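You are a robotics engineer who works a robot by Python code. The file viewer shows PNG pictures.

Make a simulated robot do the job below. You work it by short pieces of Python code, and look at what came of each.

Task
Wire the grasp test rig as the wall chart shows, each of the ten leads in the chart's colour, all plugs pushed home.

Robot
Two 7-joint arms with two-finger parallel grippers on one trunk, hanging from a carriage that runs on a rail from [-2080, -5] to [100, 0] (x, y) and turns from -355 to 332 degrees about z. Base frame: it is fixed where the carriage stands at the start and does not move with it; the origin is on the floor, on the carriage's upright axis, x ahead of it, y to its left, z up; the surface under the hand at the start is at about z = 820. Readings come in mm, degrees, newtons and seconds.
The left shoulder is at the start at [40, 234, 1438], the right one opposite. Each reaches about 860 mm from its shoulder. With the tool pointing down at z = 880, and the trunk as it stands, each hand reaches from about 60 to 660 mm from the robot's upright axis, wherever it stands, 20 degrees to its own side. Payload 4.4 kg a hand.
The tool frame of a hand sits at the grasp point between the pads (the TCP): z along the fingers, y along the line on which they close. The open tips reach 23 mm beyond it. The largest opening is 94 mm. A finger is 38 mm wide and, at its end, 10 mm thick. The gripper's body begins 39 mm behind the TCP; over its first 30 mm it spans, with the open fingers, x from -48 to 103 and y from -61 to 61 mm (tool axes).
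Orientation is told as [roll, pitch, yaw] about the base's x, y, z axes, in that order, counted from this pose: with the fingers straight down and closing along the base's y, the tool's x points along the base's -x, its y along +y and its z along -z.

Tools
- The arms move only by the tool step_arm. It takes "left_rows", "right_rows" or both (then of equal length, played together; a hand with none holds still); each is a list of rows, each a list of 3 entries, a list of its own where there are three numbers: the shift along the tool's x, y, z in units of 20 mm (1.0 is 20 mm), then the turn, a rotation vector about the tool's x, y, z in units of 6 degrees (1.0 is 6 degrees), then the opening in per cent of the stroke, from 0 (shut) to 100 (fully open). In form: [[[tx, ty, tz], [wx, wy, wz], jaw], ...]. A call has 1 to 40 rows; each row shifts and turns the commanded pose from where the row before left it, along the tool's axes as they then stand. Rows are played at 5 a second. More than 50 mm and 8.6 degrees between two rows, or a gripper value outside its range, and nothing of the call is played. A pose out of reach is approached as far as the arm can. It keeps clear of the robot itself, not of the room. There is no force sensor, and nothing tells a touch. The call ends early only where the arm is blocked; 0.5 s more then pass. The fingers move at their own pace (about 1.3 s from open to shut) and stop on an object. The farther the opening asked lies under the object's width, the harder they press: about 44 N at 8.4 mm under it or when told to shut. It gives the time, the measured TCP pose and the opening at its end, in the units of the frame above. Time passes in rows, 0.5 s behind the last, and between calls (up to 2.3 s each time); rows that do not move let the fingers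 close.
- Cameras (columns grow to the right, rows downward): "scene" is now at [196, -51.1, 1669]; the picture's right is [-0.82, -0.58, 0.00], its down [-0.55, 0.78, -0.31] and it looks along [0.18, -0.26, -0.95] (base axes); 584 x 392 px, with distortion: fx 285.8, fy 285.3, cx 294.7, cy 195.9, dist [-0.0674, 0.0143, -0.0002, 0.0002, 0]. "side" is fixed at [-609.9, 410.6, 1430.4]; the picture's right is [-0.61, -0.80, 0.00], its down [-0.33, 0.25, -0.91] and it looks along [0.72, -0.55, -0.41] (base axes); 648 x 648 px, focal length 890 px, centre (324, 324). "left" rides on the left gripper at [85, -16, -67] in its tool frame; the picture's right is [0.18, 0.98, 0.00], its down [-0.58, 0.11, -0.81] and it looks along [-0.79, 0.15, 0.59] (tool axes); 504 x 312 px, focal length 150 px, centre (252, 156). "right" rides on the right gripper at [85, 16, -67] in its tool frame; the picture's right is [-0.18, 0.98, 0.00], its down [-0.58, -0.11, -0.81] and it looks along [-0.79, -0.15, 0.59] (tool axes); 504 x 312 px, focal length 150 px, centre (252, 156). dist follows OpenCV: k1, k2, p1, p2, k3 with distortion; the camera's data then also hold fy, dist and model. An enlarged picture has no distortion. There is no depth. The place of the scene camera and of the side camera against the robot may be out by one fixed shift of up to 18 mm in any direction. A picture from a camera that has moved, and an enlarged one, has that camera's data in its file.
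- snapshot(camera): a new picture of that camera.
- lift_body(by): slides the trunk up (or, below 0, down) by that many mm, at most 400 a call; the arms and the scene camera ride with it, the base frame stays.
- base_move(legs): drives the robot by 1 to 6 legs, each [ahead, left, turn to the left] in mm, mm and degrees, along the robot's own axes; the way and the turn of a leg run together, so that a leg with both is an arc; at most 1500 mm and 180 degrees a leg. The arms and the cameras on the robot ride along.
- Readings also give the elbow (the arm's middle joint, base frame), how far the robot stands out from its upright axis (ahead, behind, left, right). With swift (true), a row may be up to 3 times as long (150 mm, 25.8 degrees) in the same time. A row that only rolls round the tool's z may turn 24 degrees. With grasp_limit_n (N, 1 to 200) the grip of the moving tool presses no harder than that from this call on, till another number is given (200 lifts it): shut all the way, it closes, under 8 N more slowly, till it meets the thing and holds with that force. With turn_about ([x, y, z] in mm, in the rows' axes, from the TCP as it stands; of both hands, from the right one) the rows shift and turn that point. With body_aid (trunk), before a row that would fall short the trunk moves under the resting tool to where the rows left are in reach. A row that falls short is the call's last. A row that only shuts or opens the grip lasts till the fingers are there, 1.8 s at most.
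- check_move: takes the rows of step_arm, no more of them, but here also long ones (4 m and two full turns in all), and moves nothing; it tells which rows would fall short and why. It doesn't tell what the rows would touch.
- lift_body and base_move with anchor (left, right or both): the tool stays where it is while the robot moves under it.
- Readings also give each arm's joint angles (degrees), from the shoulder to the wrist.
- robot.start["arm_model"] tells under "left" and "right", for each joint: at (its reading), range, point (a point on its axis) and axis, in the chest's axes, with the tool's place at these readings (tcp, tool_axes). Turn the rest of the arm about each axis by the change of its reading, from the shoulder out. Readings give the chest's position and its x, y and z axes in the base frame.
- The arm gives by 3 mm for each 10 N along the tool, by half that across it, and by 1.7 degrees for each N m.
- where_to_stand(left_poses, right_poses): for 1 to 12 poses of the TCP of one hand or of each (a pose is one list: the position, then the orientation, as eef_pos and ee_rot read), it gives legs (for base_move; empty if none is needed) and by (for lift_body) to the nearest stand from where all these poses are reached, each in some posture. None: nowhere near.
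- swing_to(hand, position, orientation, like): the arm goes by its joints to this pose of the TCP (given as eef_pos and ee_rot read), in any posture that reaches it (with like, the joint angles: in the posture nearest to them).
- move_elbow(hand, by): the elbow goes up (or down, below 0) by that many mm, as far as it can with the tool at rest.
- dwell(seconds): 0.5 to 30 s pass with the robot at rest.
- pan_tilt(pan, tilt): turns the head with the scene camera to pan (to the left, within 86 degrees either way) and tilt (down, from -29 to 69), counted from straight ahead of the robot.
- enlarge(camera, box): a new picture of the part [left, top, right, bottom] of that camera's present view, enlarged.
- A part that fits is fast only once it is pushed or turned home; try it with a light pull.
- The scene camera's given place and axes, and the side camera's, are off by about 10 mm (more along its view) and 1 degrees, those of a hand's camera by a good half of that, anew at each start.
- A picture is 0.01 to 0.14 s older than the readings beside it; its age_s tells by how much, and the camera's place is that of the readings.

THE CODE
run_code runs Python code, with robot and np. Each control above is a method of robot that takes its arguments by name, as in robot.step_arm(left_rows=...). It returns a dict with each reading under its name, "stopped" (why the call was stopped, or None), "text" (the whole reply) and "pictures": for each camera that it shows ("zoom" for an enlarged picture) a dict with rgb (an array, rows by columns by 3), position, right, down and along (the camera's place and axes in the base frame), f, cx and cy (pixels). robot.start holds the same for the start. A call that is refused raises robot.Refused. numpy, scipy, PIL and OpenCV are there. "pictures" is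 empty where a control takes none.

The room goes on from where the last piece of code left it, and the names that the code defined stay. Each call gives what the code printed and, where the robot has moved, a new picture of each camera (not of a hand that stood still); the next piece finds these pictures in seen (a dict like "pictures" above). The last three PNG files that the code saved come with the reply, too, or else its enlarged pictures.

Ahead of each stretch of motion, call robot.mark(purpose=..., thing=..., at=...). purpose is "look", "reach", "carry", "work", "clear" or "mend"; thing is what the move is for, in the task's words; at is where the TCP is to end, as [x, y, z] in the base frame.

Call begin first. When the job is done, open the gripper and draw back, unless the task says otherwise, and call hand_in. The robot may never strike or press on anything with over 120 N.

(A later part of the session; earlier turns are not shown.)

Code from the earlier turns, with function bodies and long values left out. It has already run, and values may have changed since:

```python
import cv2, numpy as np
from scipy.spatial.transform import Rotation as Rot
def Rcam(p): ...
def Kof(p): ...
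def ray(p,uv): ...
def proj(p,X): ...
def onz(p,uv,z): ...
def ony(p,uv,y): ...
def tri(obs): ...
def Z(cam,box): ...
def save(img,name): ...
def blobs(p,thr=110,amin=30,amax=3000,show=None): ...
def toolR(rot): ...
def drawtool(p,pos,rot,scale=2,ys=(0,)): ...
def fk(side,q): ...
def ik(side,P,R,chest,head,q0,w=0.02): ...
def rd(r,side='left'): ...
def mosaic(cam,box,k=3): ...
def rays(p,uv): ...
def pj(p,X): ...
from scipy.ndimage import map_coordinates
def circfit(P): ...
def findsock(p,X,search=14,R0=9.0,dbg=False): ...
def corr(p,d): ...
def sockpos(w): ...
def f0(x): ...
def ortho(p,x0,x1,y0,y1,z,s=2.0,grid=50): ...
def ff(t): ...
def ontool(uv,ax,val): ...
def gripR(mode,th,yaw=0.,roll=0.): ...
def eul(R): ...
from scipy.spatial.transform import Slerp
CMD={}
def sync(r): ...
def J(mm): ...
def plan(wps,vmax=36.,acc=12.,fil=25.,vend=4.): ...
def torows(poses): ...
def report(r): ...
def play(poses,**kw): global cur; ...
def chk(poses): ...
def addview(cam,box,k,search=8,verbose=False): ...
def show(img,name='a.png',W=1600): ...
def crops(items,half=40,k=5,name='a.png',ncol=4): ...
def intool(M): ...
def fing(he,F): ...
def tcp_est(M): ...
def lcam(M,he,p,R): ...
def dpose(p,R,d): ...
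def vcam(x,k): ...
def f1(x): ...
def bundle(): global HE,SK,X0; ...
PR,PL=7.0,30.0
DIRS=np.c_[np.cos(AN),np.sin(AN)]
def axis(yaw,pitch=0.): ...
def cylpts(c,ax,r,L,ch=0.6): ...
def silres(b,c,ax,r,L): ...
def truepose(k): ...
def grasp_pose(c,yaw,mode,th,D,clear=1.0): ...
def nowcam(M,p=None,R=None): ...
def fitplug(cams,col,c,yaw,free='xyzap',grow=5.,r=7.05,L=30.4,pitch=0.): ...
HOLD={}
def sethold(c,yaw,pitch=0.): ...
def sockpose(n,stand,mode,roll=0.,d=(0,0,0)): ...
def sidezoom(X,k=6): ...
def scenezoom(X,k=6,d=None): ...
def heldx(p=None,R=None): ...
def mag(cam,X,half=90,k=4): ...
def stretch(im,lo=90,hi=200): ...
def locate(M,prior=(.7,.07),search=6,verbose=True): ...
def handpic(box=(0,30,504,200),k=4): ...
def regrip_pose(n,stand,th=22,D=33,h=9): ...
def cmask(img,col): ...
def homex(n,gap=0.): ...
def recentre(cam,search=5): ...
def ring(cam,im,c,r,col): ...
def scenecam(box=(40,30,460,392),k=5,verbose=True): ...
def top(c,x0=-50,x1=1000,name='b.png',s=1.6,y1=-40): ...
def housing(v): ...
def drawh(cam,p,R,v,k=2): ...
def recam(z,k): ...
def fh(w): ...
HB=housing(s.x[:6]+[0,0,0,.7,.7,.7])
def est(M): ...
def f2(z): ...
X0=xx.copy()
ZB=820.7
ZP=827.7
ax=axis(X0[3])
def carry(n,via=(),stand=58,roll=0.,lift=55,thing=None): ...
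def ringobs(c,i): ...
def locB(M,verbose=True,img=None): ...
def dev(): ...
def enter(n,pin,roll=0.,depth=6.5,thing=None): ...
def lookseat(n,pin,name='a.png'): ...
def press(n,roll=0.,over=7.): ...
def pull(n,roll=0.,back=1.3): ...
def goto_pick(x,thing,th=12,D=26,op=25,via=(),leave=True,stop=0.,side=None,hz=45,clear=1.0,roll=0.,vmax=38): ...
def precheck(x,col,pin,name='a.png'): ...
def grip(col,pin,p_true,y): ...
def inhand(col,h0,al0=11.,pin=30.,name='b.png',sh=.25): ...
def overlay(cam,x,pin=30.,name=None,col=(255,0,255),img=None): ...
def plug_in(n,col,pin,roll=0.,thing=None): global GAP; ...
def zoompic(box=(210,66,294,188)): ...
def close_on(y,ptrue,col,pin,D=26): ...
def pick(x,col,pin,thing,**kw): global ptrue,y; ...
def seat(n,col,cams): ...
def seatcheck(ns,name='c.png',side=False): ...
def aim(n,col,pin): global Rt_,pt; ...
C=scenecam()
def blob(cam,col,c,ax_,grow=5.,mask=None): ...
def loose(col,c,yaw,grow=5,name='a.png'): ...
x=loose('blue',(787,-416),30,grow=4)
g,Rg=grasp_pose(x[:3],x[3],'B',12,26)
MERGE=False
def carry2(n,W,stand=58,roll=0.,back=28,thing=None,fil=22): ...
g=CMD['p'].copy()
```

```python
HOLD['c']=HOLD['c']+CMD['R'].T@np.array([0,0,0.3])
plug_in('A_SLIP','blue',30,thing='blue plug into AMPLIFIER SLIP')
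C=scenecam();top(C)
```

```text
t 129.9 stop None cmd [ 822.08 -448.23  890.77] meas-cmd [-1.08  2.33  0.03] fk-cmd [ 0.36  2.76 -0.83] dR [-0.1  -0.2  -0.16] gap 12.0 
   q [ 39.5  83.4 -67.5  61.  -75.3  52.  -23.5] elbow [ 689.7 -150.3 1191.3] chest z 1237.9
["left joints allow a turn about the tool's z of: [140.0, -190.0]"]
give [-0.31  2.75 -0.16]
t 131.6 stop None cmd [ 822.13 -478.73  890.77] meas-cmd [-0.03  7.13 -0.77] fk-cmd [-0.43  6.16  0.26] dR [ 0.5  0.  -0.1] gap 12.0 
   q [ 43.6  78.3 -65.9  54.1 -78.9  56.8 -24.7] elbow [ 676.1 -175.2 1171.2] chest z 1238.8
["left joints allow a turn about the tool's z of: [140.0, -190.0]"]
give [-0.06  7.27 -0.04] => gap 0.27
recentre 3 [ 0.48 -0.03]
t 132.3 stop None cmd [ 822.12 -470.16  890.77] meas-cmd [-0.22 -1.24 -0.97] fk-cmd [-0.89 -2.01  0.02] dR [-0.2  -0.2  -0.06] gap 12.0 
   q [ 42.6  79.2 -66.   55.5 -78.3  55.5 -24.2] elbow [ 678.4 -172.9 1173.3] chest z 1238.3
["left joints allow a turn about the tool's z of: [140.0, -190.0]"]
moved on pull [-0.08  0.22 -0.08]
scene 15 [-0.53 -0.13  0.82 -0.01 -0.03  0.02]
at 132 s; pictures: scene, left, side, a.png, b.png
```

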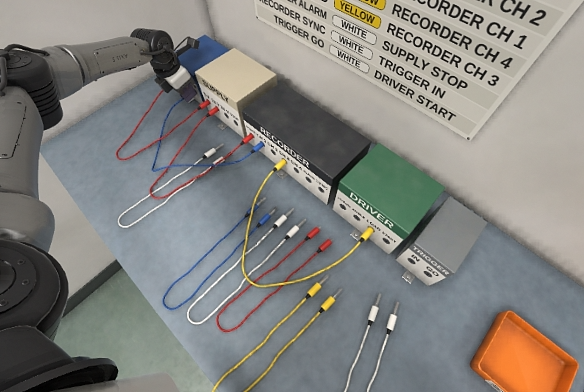

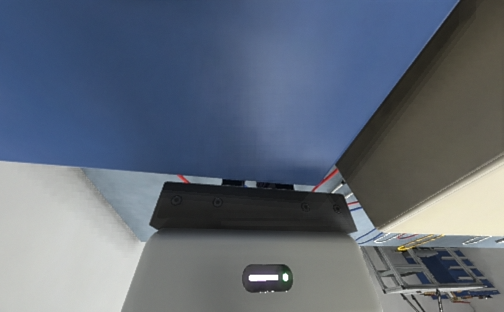

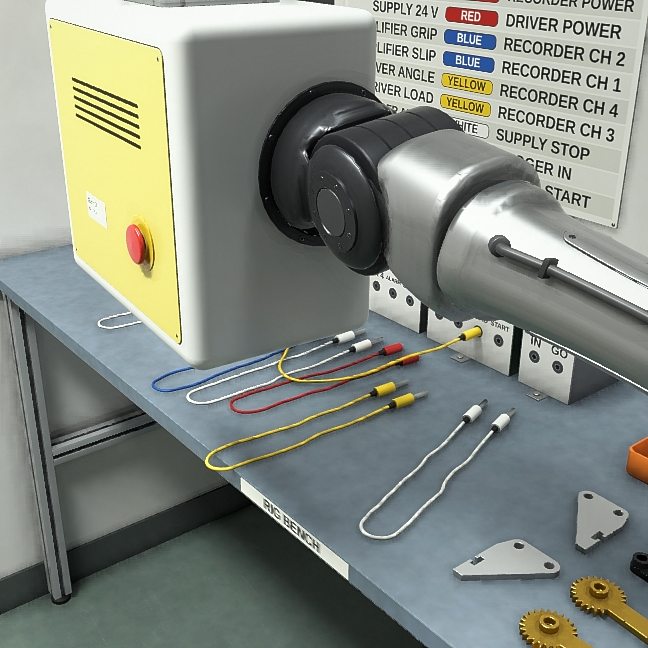

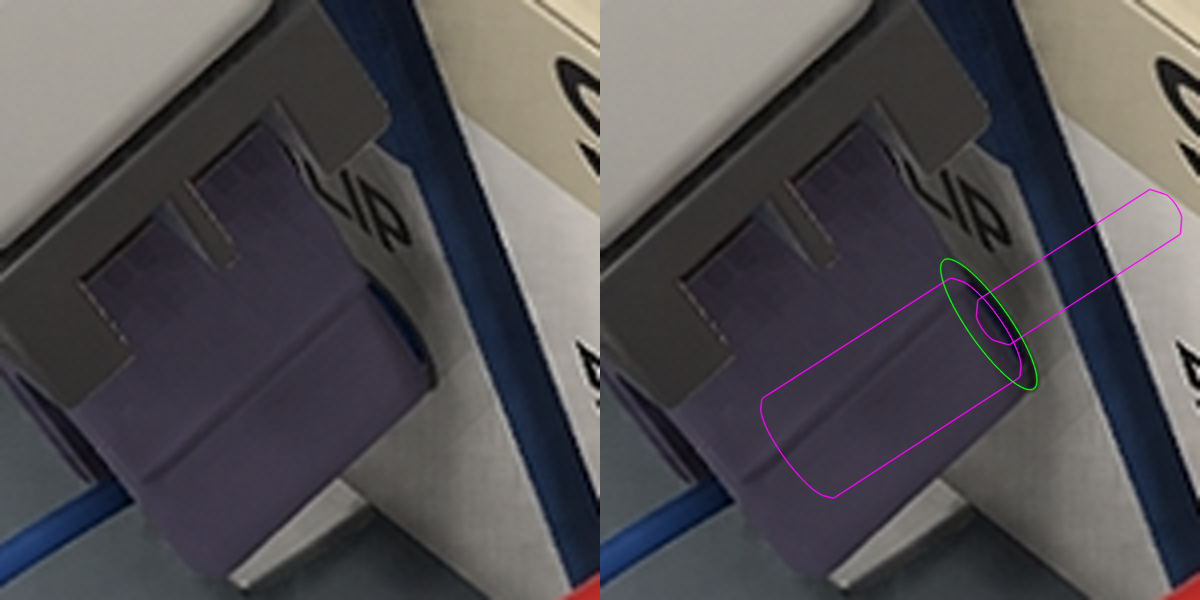

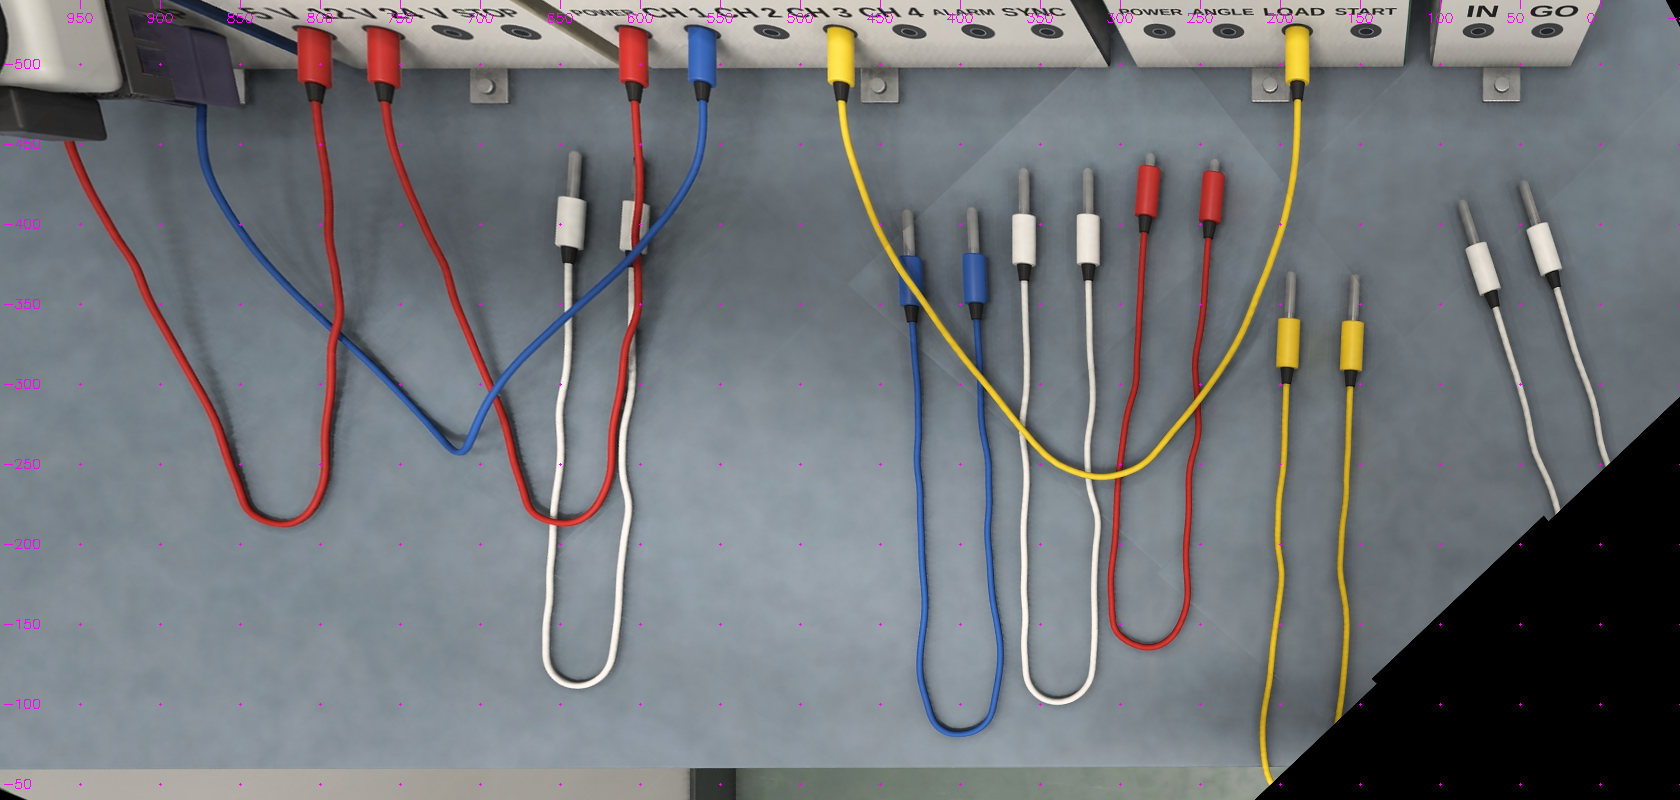

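```python
from scipy.ndimage import distance_transform_edt
def cable3d(cams,col,ys,xr,zr=(822,880)):
    Ds=[]
    for c in cams:
        m=cmask(c['rgb'],col);Ds.append(distance_transform_edt(~m)-distance_transform_edt(m))
    for y_ in ys:
        U,V=np.meshgrid(np.arange(*xr,.5),np.arange(*zr,.5));X=np.c_[U.ravel(),np.full(U.size,y_),V.ravel()];s_=0
        for c,D_ in zip(cams,Ds):
            uv=pj(c,X)-.5;s_=s_+map_coordinates(D_,[uv[:,1],uv[:,0]],order=1,cval=99)/(c['f']/((X-c['position'])@c['along']))
        i=np.argmin(s_);print('  y',y_,'x',X[i,0],'height',round(X[i,2]-ZB,1),round(s_[i],1))
cable3d([C,vcam(X0,12)],'yellow',range(-430,-279,15),(360,470))
MERGE=True;x=loose('blue',(431,-364),2,grow=3);MERGE=False
print(fitplug([vcam(X0,12)],'blue',(431,-364,ZP),2,'xya',r=6.95,L=30.2))
```

```text
y -430 x 449.0 height 43.8 -4.2
  y -415 x 445.5 height 39.3 -4.2
  y -400 x 441.5 height 35.3 -4.5
  y -385 x 436.5 height 31.8 -4.4
  y -370 x 429.5 height 28.3 -4.4
  y -355 x 420.0 height 23.8 -4.4
  y -340 x 410.5 height 20.8 -4.6
  y -325 x 401.0 height 16.8 -4.7
  y -310 x 390.0 height 13.8 -4.6
  y -295 x 378.5 height 11.3 -5.1
  y -280 x 367.0 height 7.3 -4.9
blue [ 430.2  -363.67  827.7     2.93    0.  ] [0.73]
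(array([ 430.31, -363.61,  827.7 ,    3.7 ,    0.  ]), [0.26])
at 132 s; pictures: a.png
```

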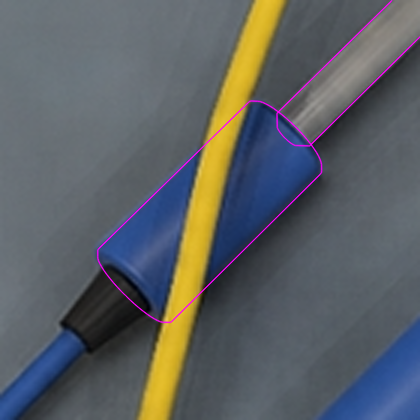

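```python
x=np.array([430.25,-363.65,ZP,3.4,0])
ok=pick(x,'blue',30,'blue lead, first plug',clear=0.6,op=24,side=(36,12),hz=50,via=[(600,-365,945)])
```

```text
t 138.1 stop None cmd [ 429.6  -352.67  847.75] meas-cmd [-1.2   1.77 -1.85] fk-cmd [-0.25  0.89 -0.64] dR [ 0.02 -0.29 -0.04] gap 24.0 
   q [  28.7   76.4  -70.   128.7 -139.2   64.1   70.5] elbow [ 677.  -160.  1141.9] chest z 1240.1
["left joints allow a turn about the tool's z of: [250.0, -100.0]"]
plug seen at [ 430.49 -363.3   827.7     1.86    0.  ] [0.21] tool frame [ 7.89 -0.39 21.4 ] TCP z over plug 19.3
t 138.9 stop None cmd [ 429.6  -352.67  847.75] meas-cmd [-1.8   1.17  0.05] fk-cmd [-0.49  0.82  0.64] dR [ 0.02 -0.29 -0.04] gap 11.9 
   q [  28.7   76.5  -69.9  128.9 -139.2   64.1   70.5] elbow [ 678.4 -158.9 1143.2] chest z 1240.1
["left joints allow a turn about the tool's z of: [250.0, -100.0]"]
in hand: ahead, below, side [12.48 19.74 -0.11] (expected below 19.69 ) fit [0.19 0.35]
at 139 s; pictures: scene, left, side, a.png, b.png
```

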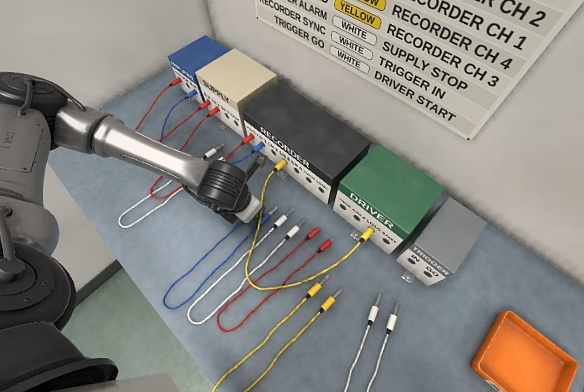

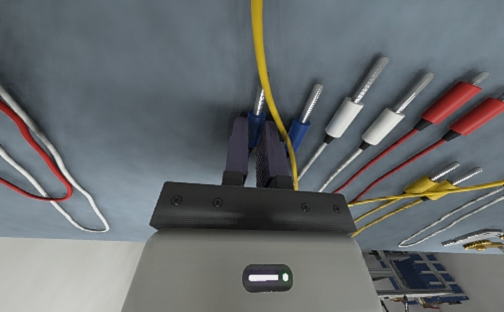

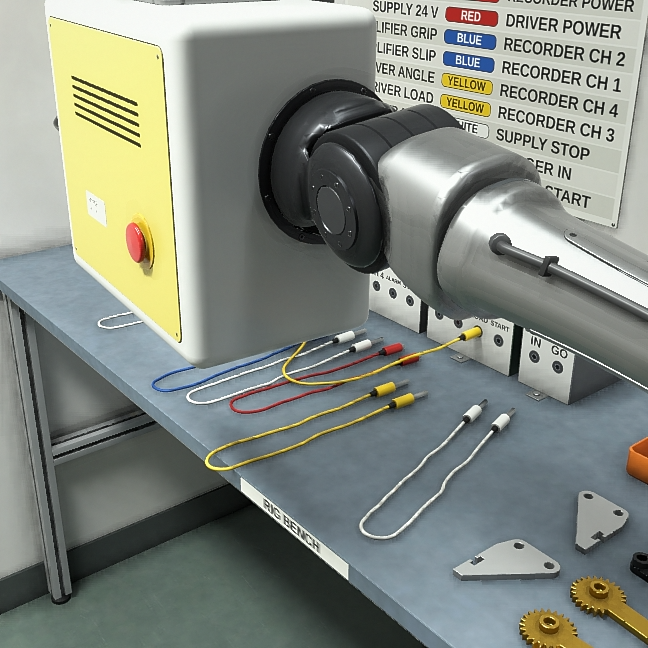

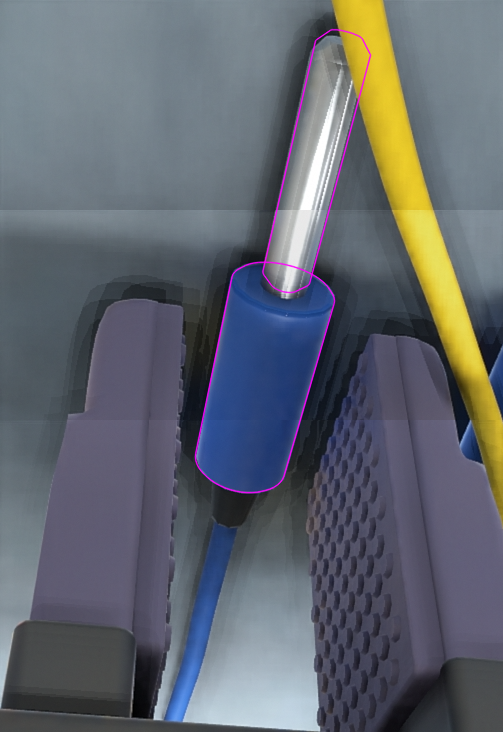

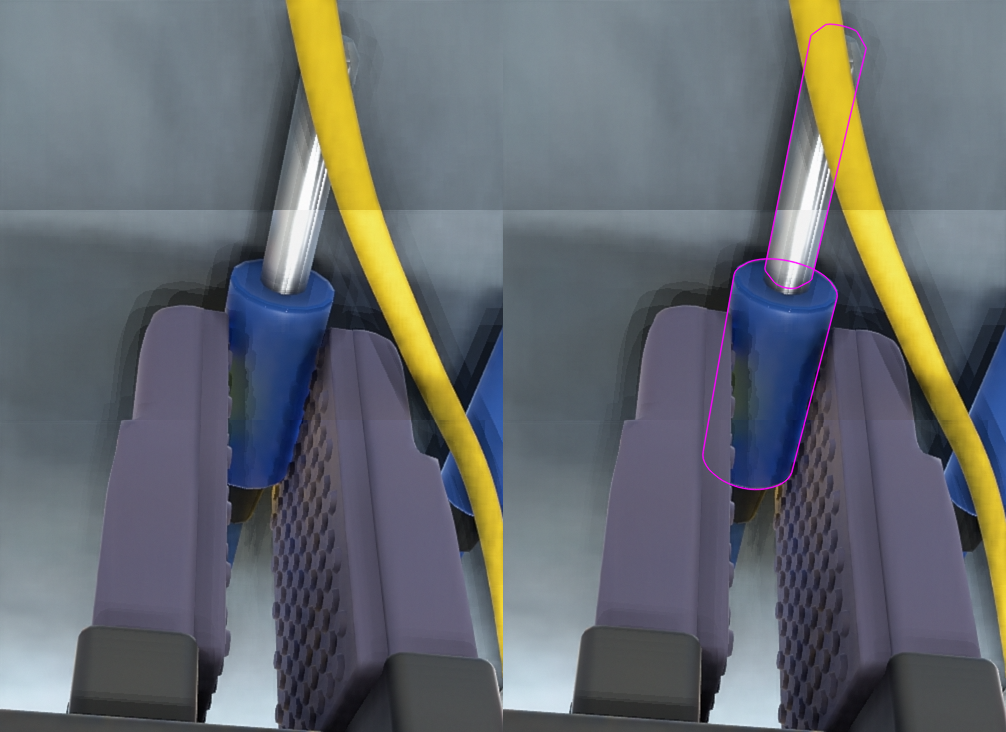

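```python
g=CMD['p'].copy();Rg=CMD['R'].copy();CMD['p']=g+[-.4,.6,-.4]
carry2('A_GRIP',[(g+[18,6,8],Rg,10),(g+[50,10,35],Rg,22),((580,-335,1020),gripR('B',12,0,3)),((780,-340,1020),gripR('B',12,0,10)),((852,-360,930),None)],roll=12,fil=40,thing='blue lead, first plug, to AMPLIFIER GRIP')
aim('A_GRIP','blue',30)
```

```text
t 144.4 stop None cmd [ 857.84 -412.82  889.99] meas-cmd [1.66 1.12 0.41] fk-cmd [-0.21 -0.06 -0.02] dR [-0.16  0.07  0.02] gap 11.9 
   q [ 36.8  88.  -71.1  66.1 -86.   42.9 -15.9] elbow [ 697.3 -128.1 1210.1] chest z 1237.9
["left joints allow a turn about the tool's z of: [150.0, -180.0]"]
locB ['A_GRIP'] ['A_SLIP'] true-cmd [ 0.79 -0.46  0.39] [-0.12  0.01  0.02] true-read [ 0.11 -0.96  0.14] +- [0.1  0.05 0.48] res [-0.  -0.1  0.4  0.4]
in hand: ahead, below, side [12.18 19.83 -0.15] (expected below 19.74 ) fit [0.09 0.43]
recentre 4 [-0.18  0.17]
at 144 s; pictures: scene, left, side, a.png, c.png
```

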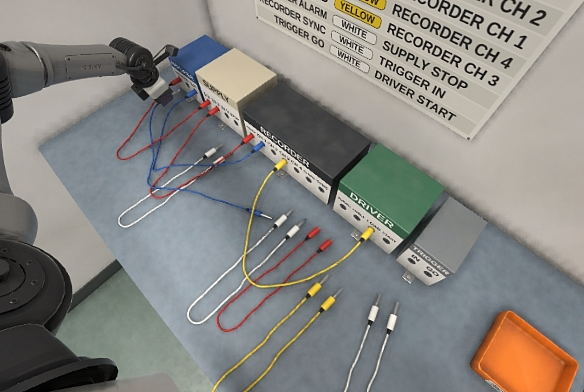

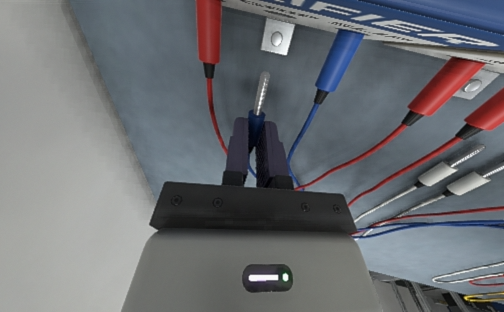

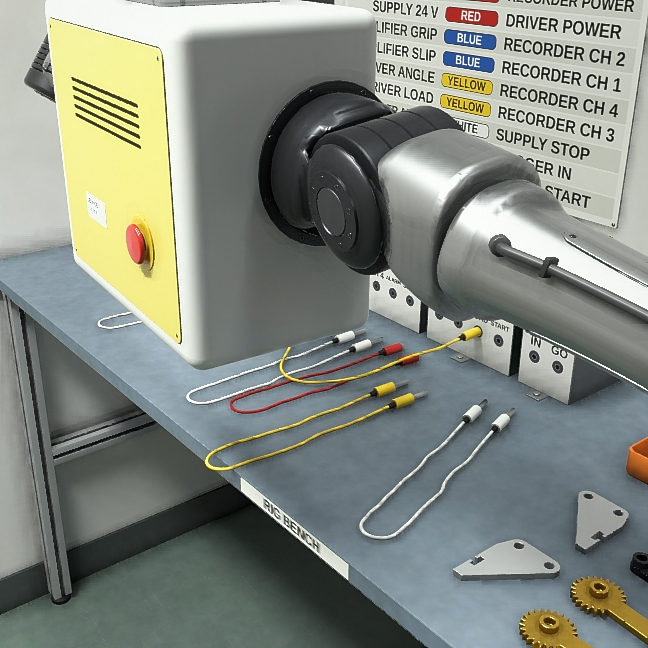

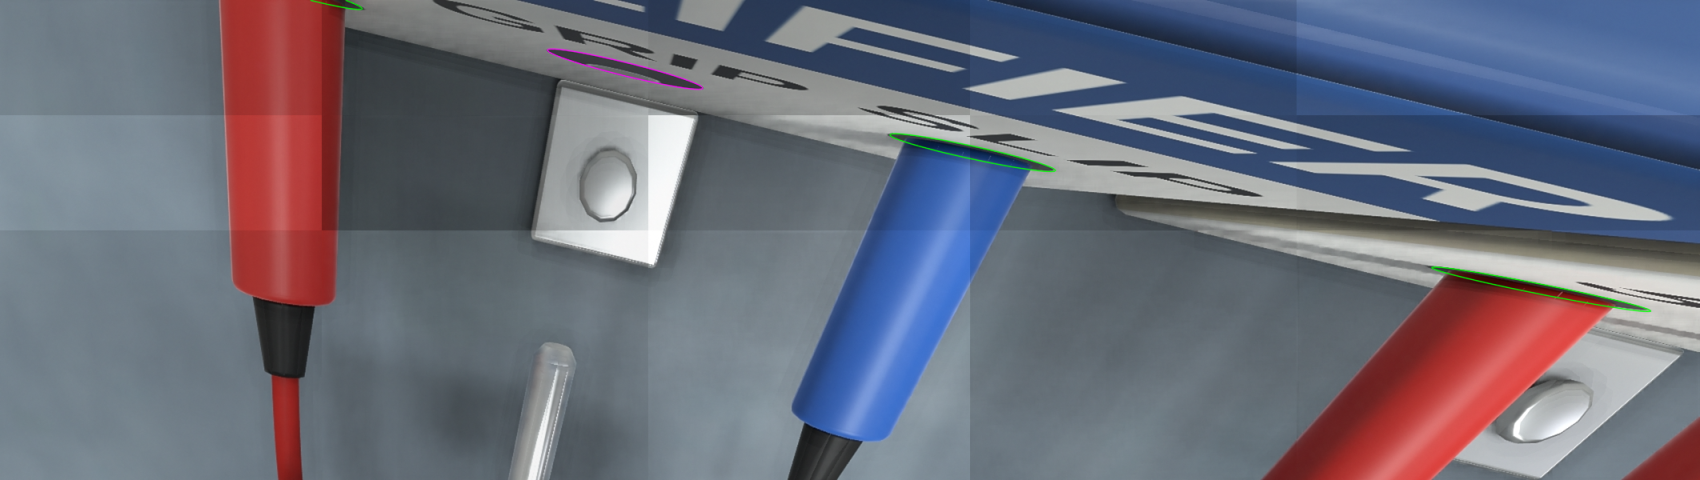

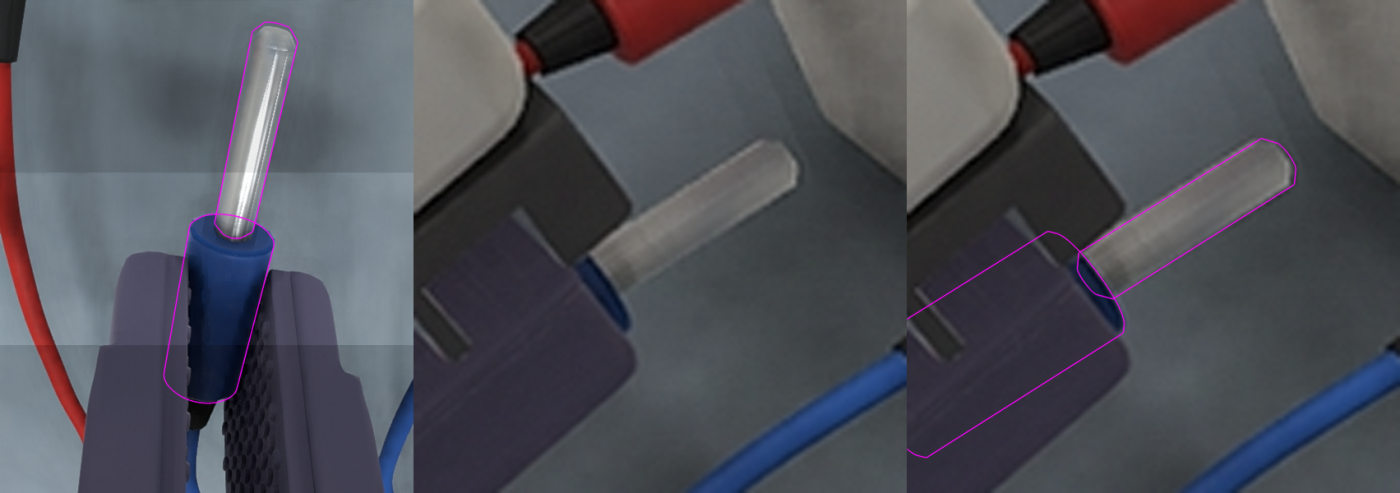

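```python
plug_in('A_GRIP','blue',30,roll=12,thing='blue plug into AMPLIFIER GRIP')
C=scenecam();top(C)
```

```text
t 146.0 stop None cmd [ 857.85 -447.63  890.07] meas-cmd [-1.65  2.93  0.03] fk-cmd [-0.65  2.86 -0.42] dR [ 0.13 -0.04  0.14] gap 11.9 
   q [ 40.1  82.9 -68.5  59.8 -88.9  47.7 -17.4] elbow [ 685.2 -152.2 1188.7] chest z 1237.8
["left joints allow a turn about the tool's z of: [150.0, -190.0]"]
give [-1.06  3.53  0.13]
t 147.7 stop None cmd [ 857.9  -478.13  890.07] meas-cmd [-1.1   6.53 -0.77] fk-cmd [ 0.17  7.01 -0.05] dR [ 0.43 -0.06  0.14] gap 11.9 
   q [ 43.8  77.9 -66.8  53.1 -91.5  51.7 -20. ] elbow [ 676.4 -176.  1167.4] chest z 1238.6
["left joints allow a turn about the tool's z of: [150.0, -190.0]"]
give [ 0.09  7.19 -0.02] => gap 0.19
recentre 3 [-0.26  0.1 ]
t 148.4 stop None cmd [ 857.89 -469.64  890.07] meas-cmd [-1.29 -1.76 -0.97] fk-cmd [-0.28 -1.61  0.13] dR [-0.18 -0.23  0.08] gap 11.9 
   q [ 42.9  78.7 -66.9  54.3 -91.1  50.5 -19.3] elbow [ 680.5 -171.4 1171.5] chest z 1238.4
["left joints allow a turn about the tool's z of: [150.0, -190.0]"]
moved on pull [-0.61 -0.28 -0.05]
scene 15 [-0.54 -0.14  0.89 -0.01 -0.03  0.01]
at 148 s; pictures: scene, left, side, a.png, b.png
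```

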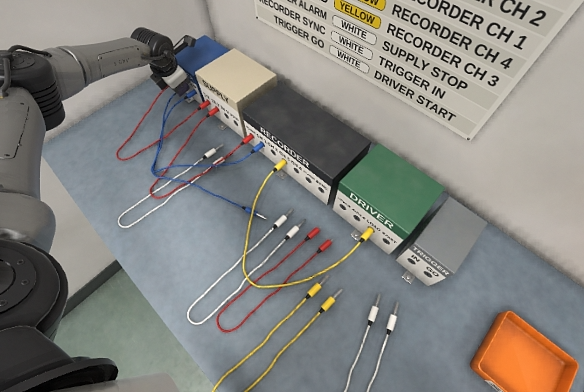

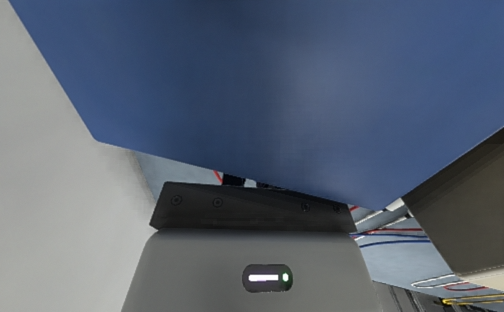

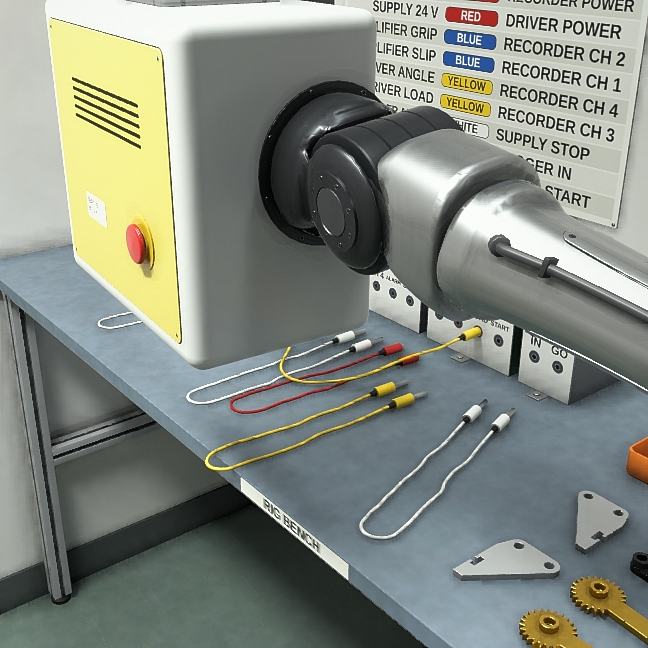

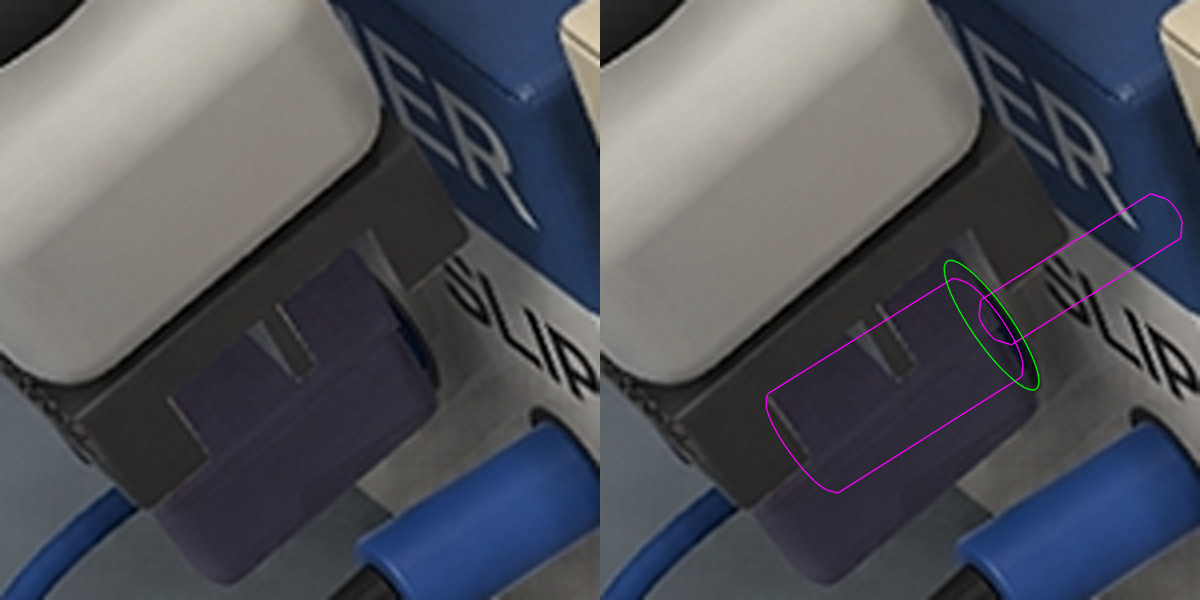

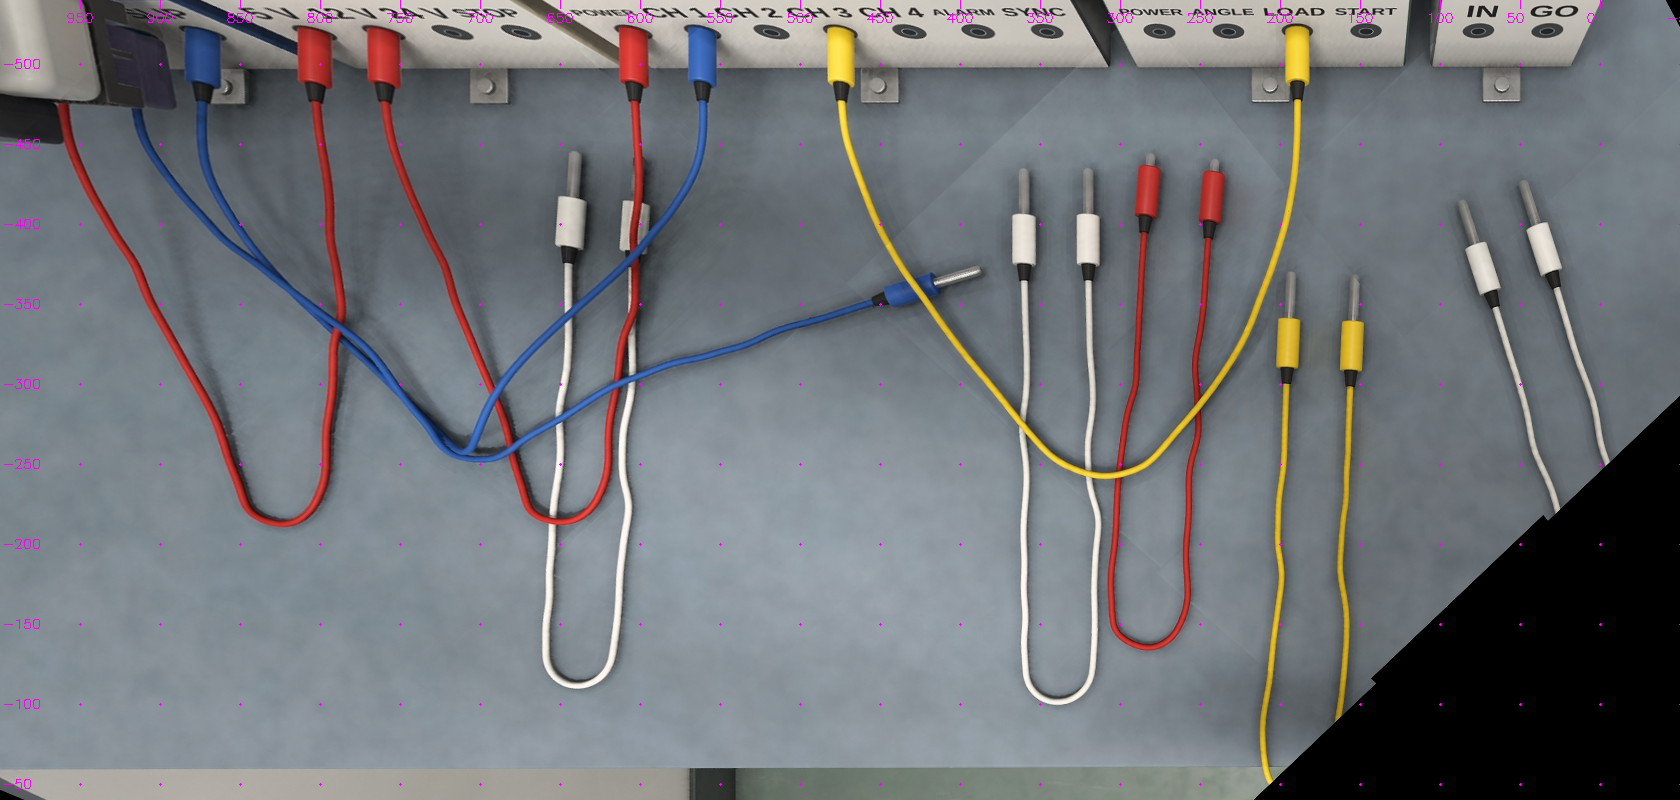

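```python
def goto_pick(x,thing,th=12,D=26,op=25,via=(),leave=True,side=None,behind=0.,hz=45,clear=0.8,vmax=38):
    "let go of the seated plug, rise, and go round the next plug"
    g,Rg=grasp_pose(x[:3],x[3],'B',th,D,clear);p0,R0=CMD['p'].copy(),CMD['R'].copy();pre=[];W=[];a=axis(x[3])
    if leave:
        CMD['jaw']=J(22);pre=[(p0,R0,J(22))];up=-R0[:,2]
        W=[(p0+up*30+[0,8,0],R0,J(22),14),(p0+up*42+[0,62,0],R0,J(op),28)]
    sl=Slerp([0,1],Rot.from_matrix([R0,Rg]))
    for v in via:
        v=np.array(v,float);d1,d2=np.linalg.norm((v-p0)[:2]),np.linalg.norm((v-g)[:2]);W+=[(v,sl(d1/(d1+d2)).as_matrix(),J(op))]
    if side is not None:
        o=np.cross([0,0,1.],a)*side[0]
        W+=[(g+o+[0,0,hz+10],Rg,J(op)),(g+o+[0,0,side[1]],Rg,J(op),14),(g+[0,0,side[1]],Rg,J(op),8)]
    elif behind: W+=[(g-a*behind+[0,0,hz],Rg,J(op)),(g-a*behind+[0,0,4],Rg,J(op),12)]
    else: W+=[(g+[0,0,hz],Rg,J(op))]
    W+=[(g,Rg,J(op),9)]
    ps=pre+plan(W,fil=22 if side is None and not behind else 14,vend=3,vmax=vmax)
    t=robot.check_move(left_rows=torows(ps))['text']
    assert 'every row is in reach' in t,t
    robot.mark(purpose='reach',thing=thing,at=g.round().tolist());play(ps)
MERGE=True;x=loose('blue',(431,-359),-73,grow=4,name='c.png');MERGE=False
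ok=pick(x,'blue',30,'blue lead, second plug',op=25,behind=26,via=[(620,-365,950)])
```

```text
blue [ 429.17 -358.41  827.7   -73.09    0.  ] [0.24]
t 154.1 stop None cmd [ 439.69 -355.22  847.95] meas-cmd [-1.59  2.42  0.25] fk-cmd [-0.85  1.58 -0.76] dR [-0.03  0.1  -0.01] gap 24.9 
   q [  34.5   80.   -73.9  122.5 -115.5   52.1  -22.2] elbow [ 687.  -153.  1167.5] chest z 1238.9
["left joints allow a turn about the tool's z of: [150.0, -190.0]"]
plug seen at [ 438.85 -352.19  827.7   -67.84    0.  ] [5.93] tool frame [-4.32  1.14 20.01] TCP z over plug 20.47
NOT CLOSING [-4.32  1.14 20.01] -0.16585573950744667
at 154 s; pictures: scene, left, side, c.png, a.png
```

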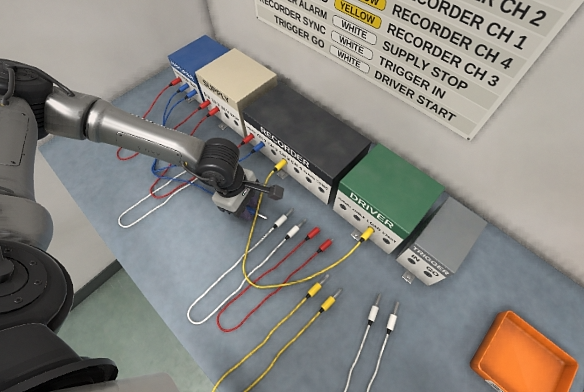

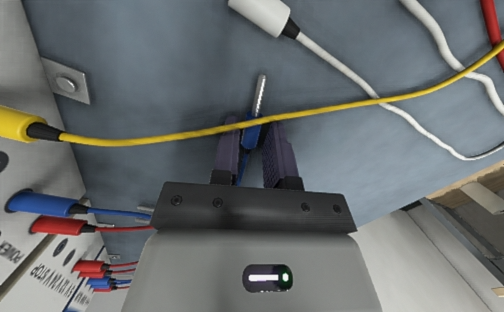

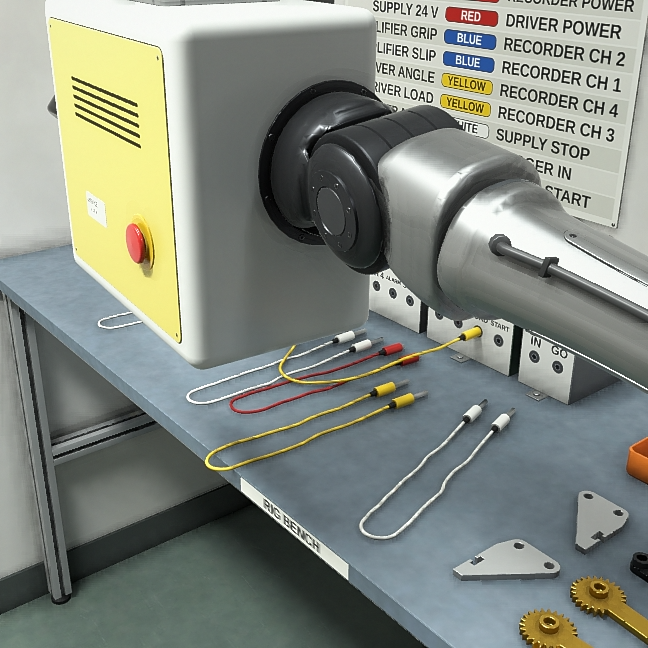

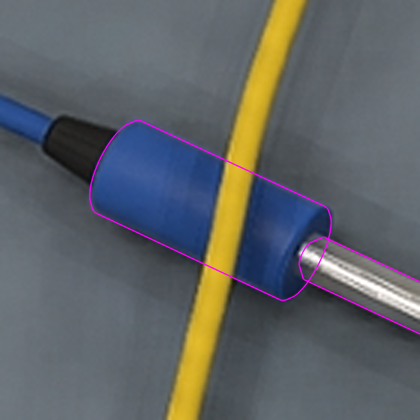

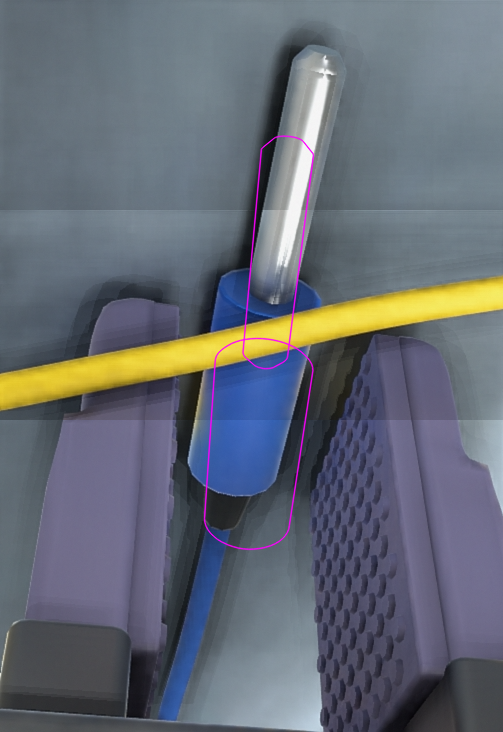

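```python
MERGE=True
y,ptrue=precheck(x,'blue',30);al=(y[:3]-ptrue)@axis(y[3]);assert 9<al<14
close_on(y,ptrue,'blue',30)
MERGE=False
g=CMD['p'].copy();Rg=CMD['R'].copy();a=axis(x[3]);CMD['p']=g+[-.5,1,0]
carry2('R_2',[(g-a*22+[0,0,5],Rg,10),(g-a*58+[0,0,22],Rg,22),((498,-352,905),gripR('B',12,-30))],thing='blue lead, second plug, to RECORDER CH 2')
aim('R_2','blue',30)
```

```text
plug seen at [ 429.53 -357.86  827.7   -73.68    0.  ] [0.23] tool frame [ 6.02 -1.58 22.21] TCP z over plug 20.47
t 155.0 stop None cmd [ 439.69 -355.22  847.95] meas-cmd [-1.69  2.42  0.25] fk-cmd [-0.78  1.72 -0.82] dR [-0.03  0.1  -0.01] gap 12.6 
   q [  34.5   80.   -73.9  122.5 -115.5   52.2  -22.2] elbow [ 687.  -153.  1167.5] chest z 1238.9
["left joints allow a turn about the tool's z of: [150.0, -190.0]"]
in hand: ahead, below, side [10.3  20.43  0.09] (expected below 20.46 ) fit [0.18 0.33]
t 159.4 stop None cmd [ 491.78 -415.65  891.13] meas-cmd [-0.98  1.25 -0.43] fk-cmd [-0.87 -0.14  0.41] dR [-0.1  -0.1   0.12] gap 12.6 
   q [  37.    81.5  -66.8  120.  -122.    60.6   50.8] elbow [ 689.  -152.  1179.2] chest z 1238.9
["left joints allow a turn about the tool's z of: [220.0, -120.0]"]
locB ['R_2', 'R_4', 'R_ALARM'] ['R_3'] true-cmd [-1.02  0.35  0.73] [-0.07 -0.03  0.1 ] true-read [ 0.04 -0.48  0.46] +- [0.08 0.05 0.18] res [ 0.2 -0.4 -0.7 -0.   0.5  0.5  0.2  0.1]
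in hand: ahead, below, side [ 9.47 20.51  0.15] (expected below 20.43 ) fit [0.3  1.06]
recentre 3 [-0.32  0.34]
at 159 s; pictures: scene, left, side, b.png, a.png, c.png
```

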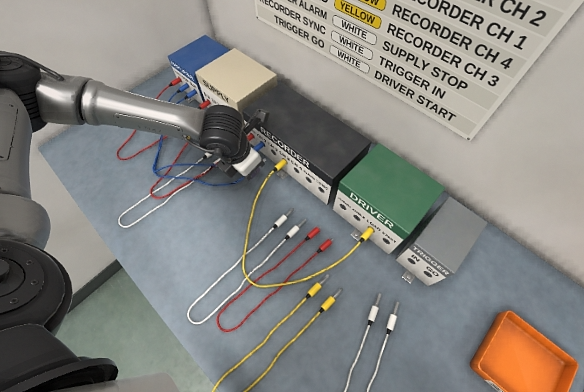

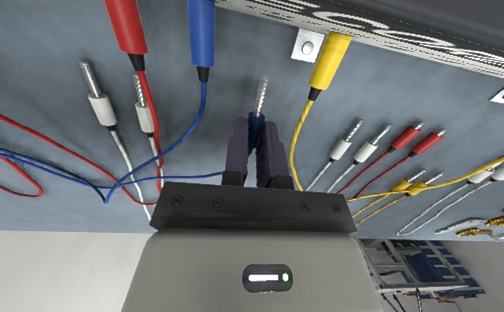

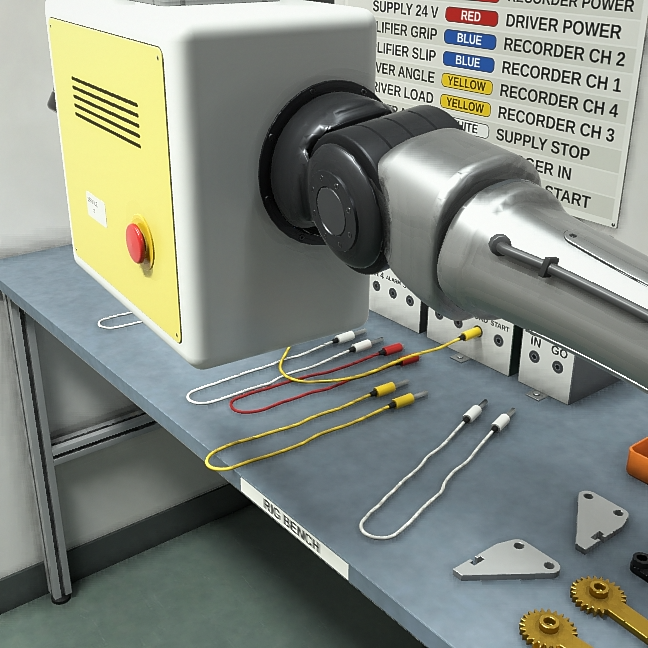

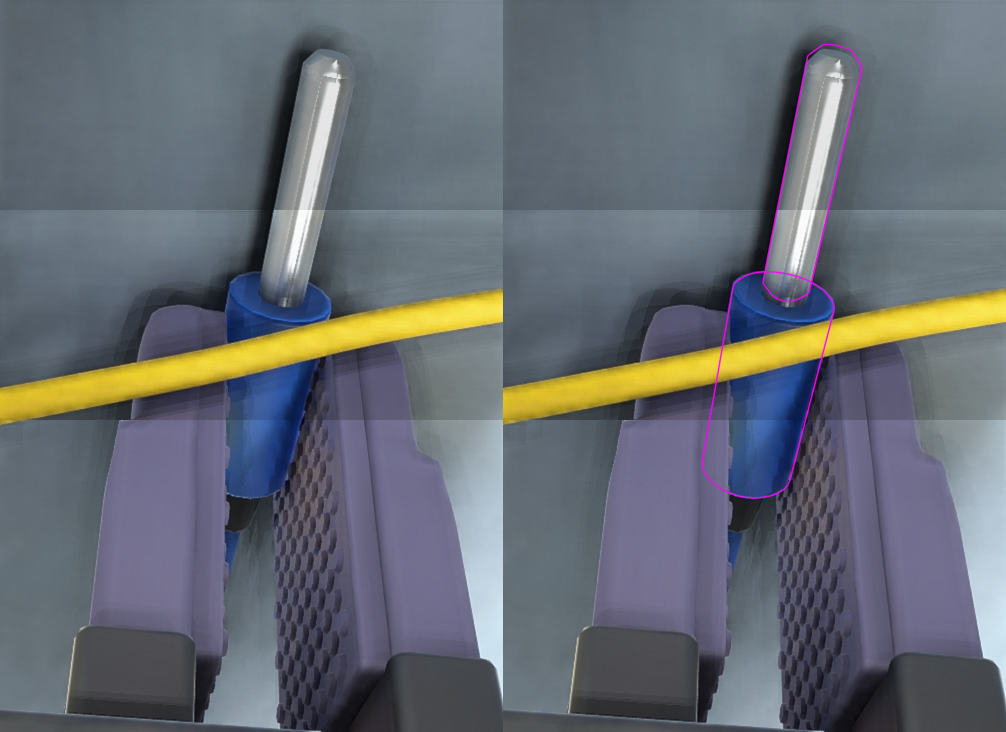

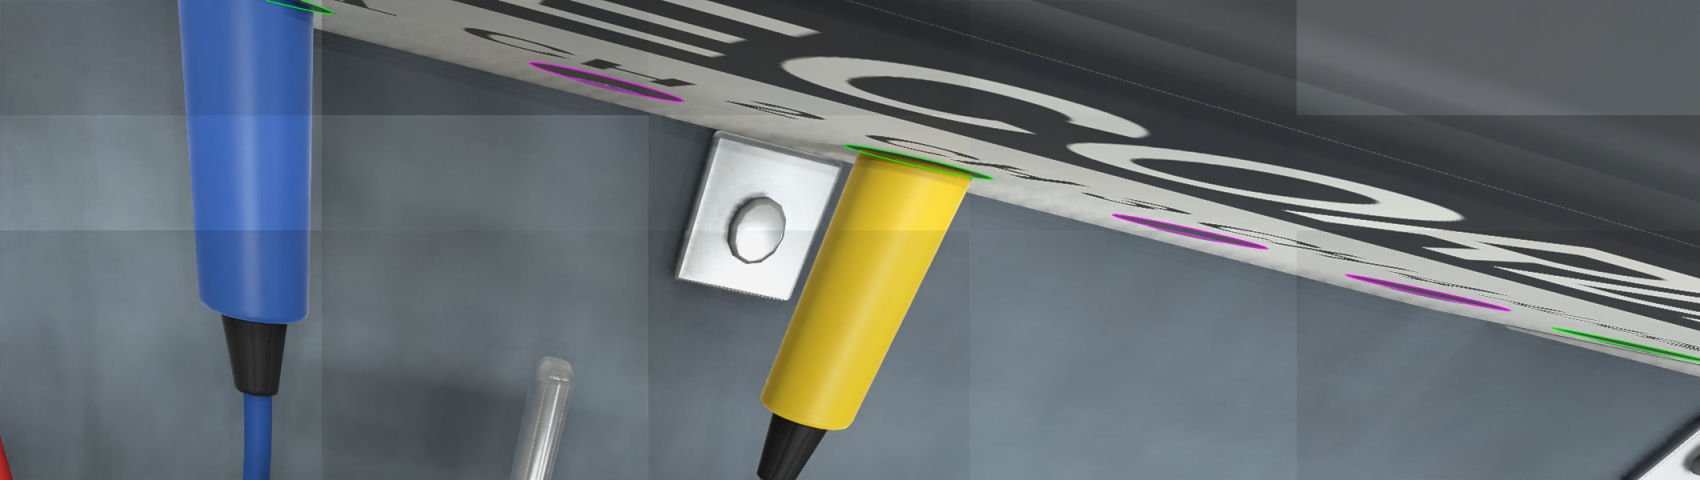

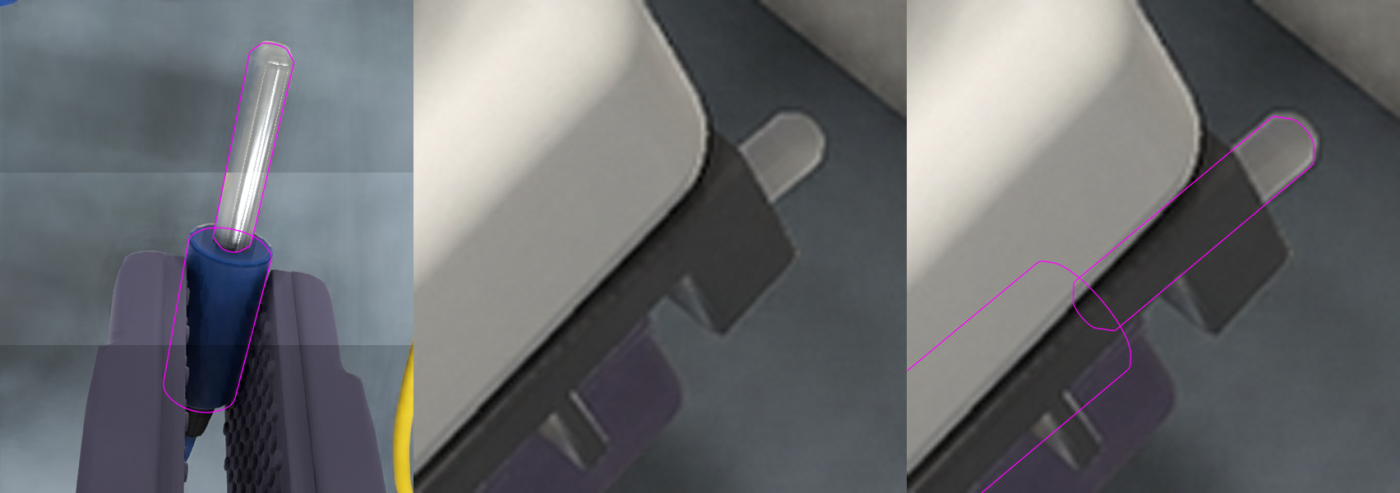

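```python
HOLD['c']=HOLD['c']+HOLD['a']*0.6;HOLD['c'][1]=-0.05
plug_in('R_2','blue',30,thing='blue plug into RECORDER CH 2')
C=scenecam();top(C)
```

```text
t 161.1 stop None cmd [ 491.7  -450.38  891.21] meas-cmd [ 0.6  -0.02 -1.01] fk-cmd [-0.25  0.08 -1.1 ] dR [ 0.  0. -0.] gap 12.6 
   q [  42.    77.6  -68.6  114.1 -119.2   62.2   46.9] elbow [ 677.8 -174.5 1166.2] chest z 1238.9
["left joints allow a turn about the tool's z of: [220.0, -130.0]"]
give [ 0.64  0.46 -0.76]
t 162.8 stop None cmd [ 491.75 -480.88  891.21] meas-cmd [ 0.75  5.88 -1.01] fk-cmd [-0.04  7.08 -1.03] dR [ 0.5  0.  -0. ] gap 12.6 
   q [  43.9   74.3  -67.5  109.3 -117.    64.6   43.4] elbow [ 669.1 -188.2 1151.1] chest z 1238.7
["left joints allow a turn about the tool's z of: [220.0, -130.0]"]
give [ 0.74  7.1  -0.46] => gap 0.1
recentre 2 [0.29 0.34]
t 163.6 stop None cmd [ 491.74 -472.48  891.21] meas-cmd [ 0.66 -2.32 -1.31] fk-cmd [-0.77 -1.71 -0.5 ] dR [ 0.2   0.1  -0.22] gap 12.6 
   q [  43.4   74.8  -67.5  109.9 -117.5   64.    44. ] elbow [ 673.5 -187.9 1156. ] chest z 1239.1
["left joints allow a turn about the tool's z of: [220.0, -130.0]"]
moved on pull [-0.24 -0.35 -0.  ]
scene 10 [-0.48 -0.14  0.82 -0.   -0.03  0.01]
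at 164 s; pictures: scene, left, side, a.png, b.png
```

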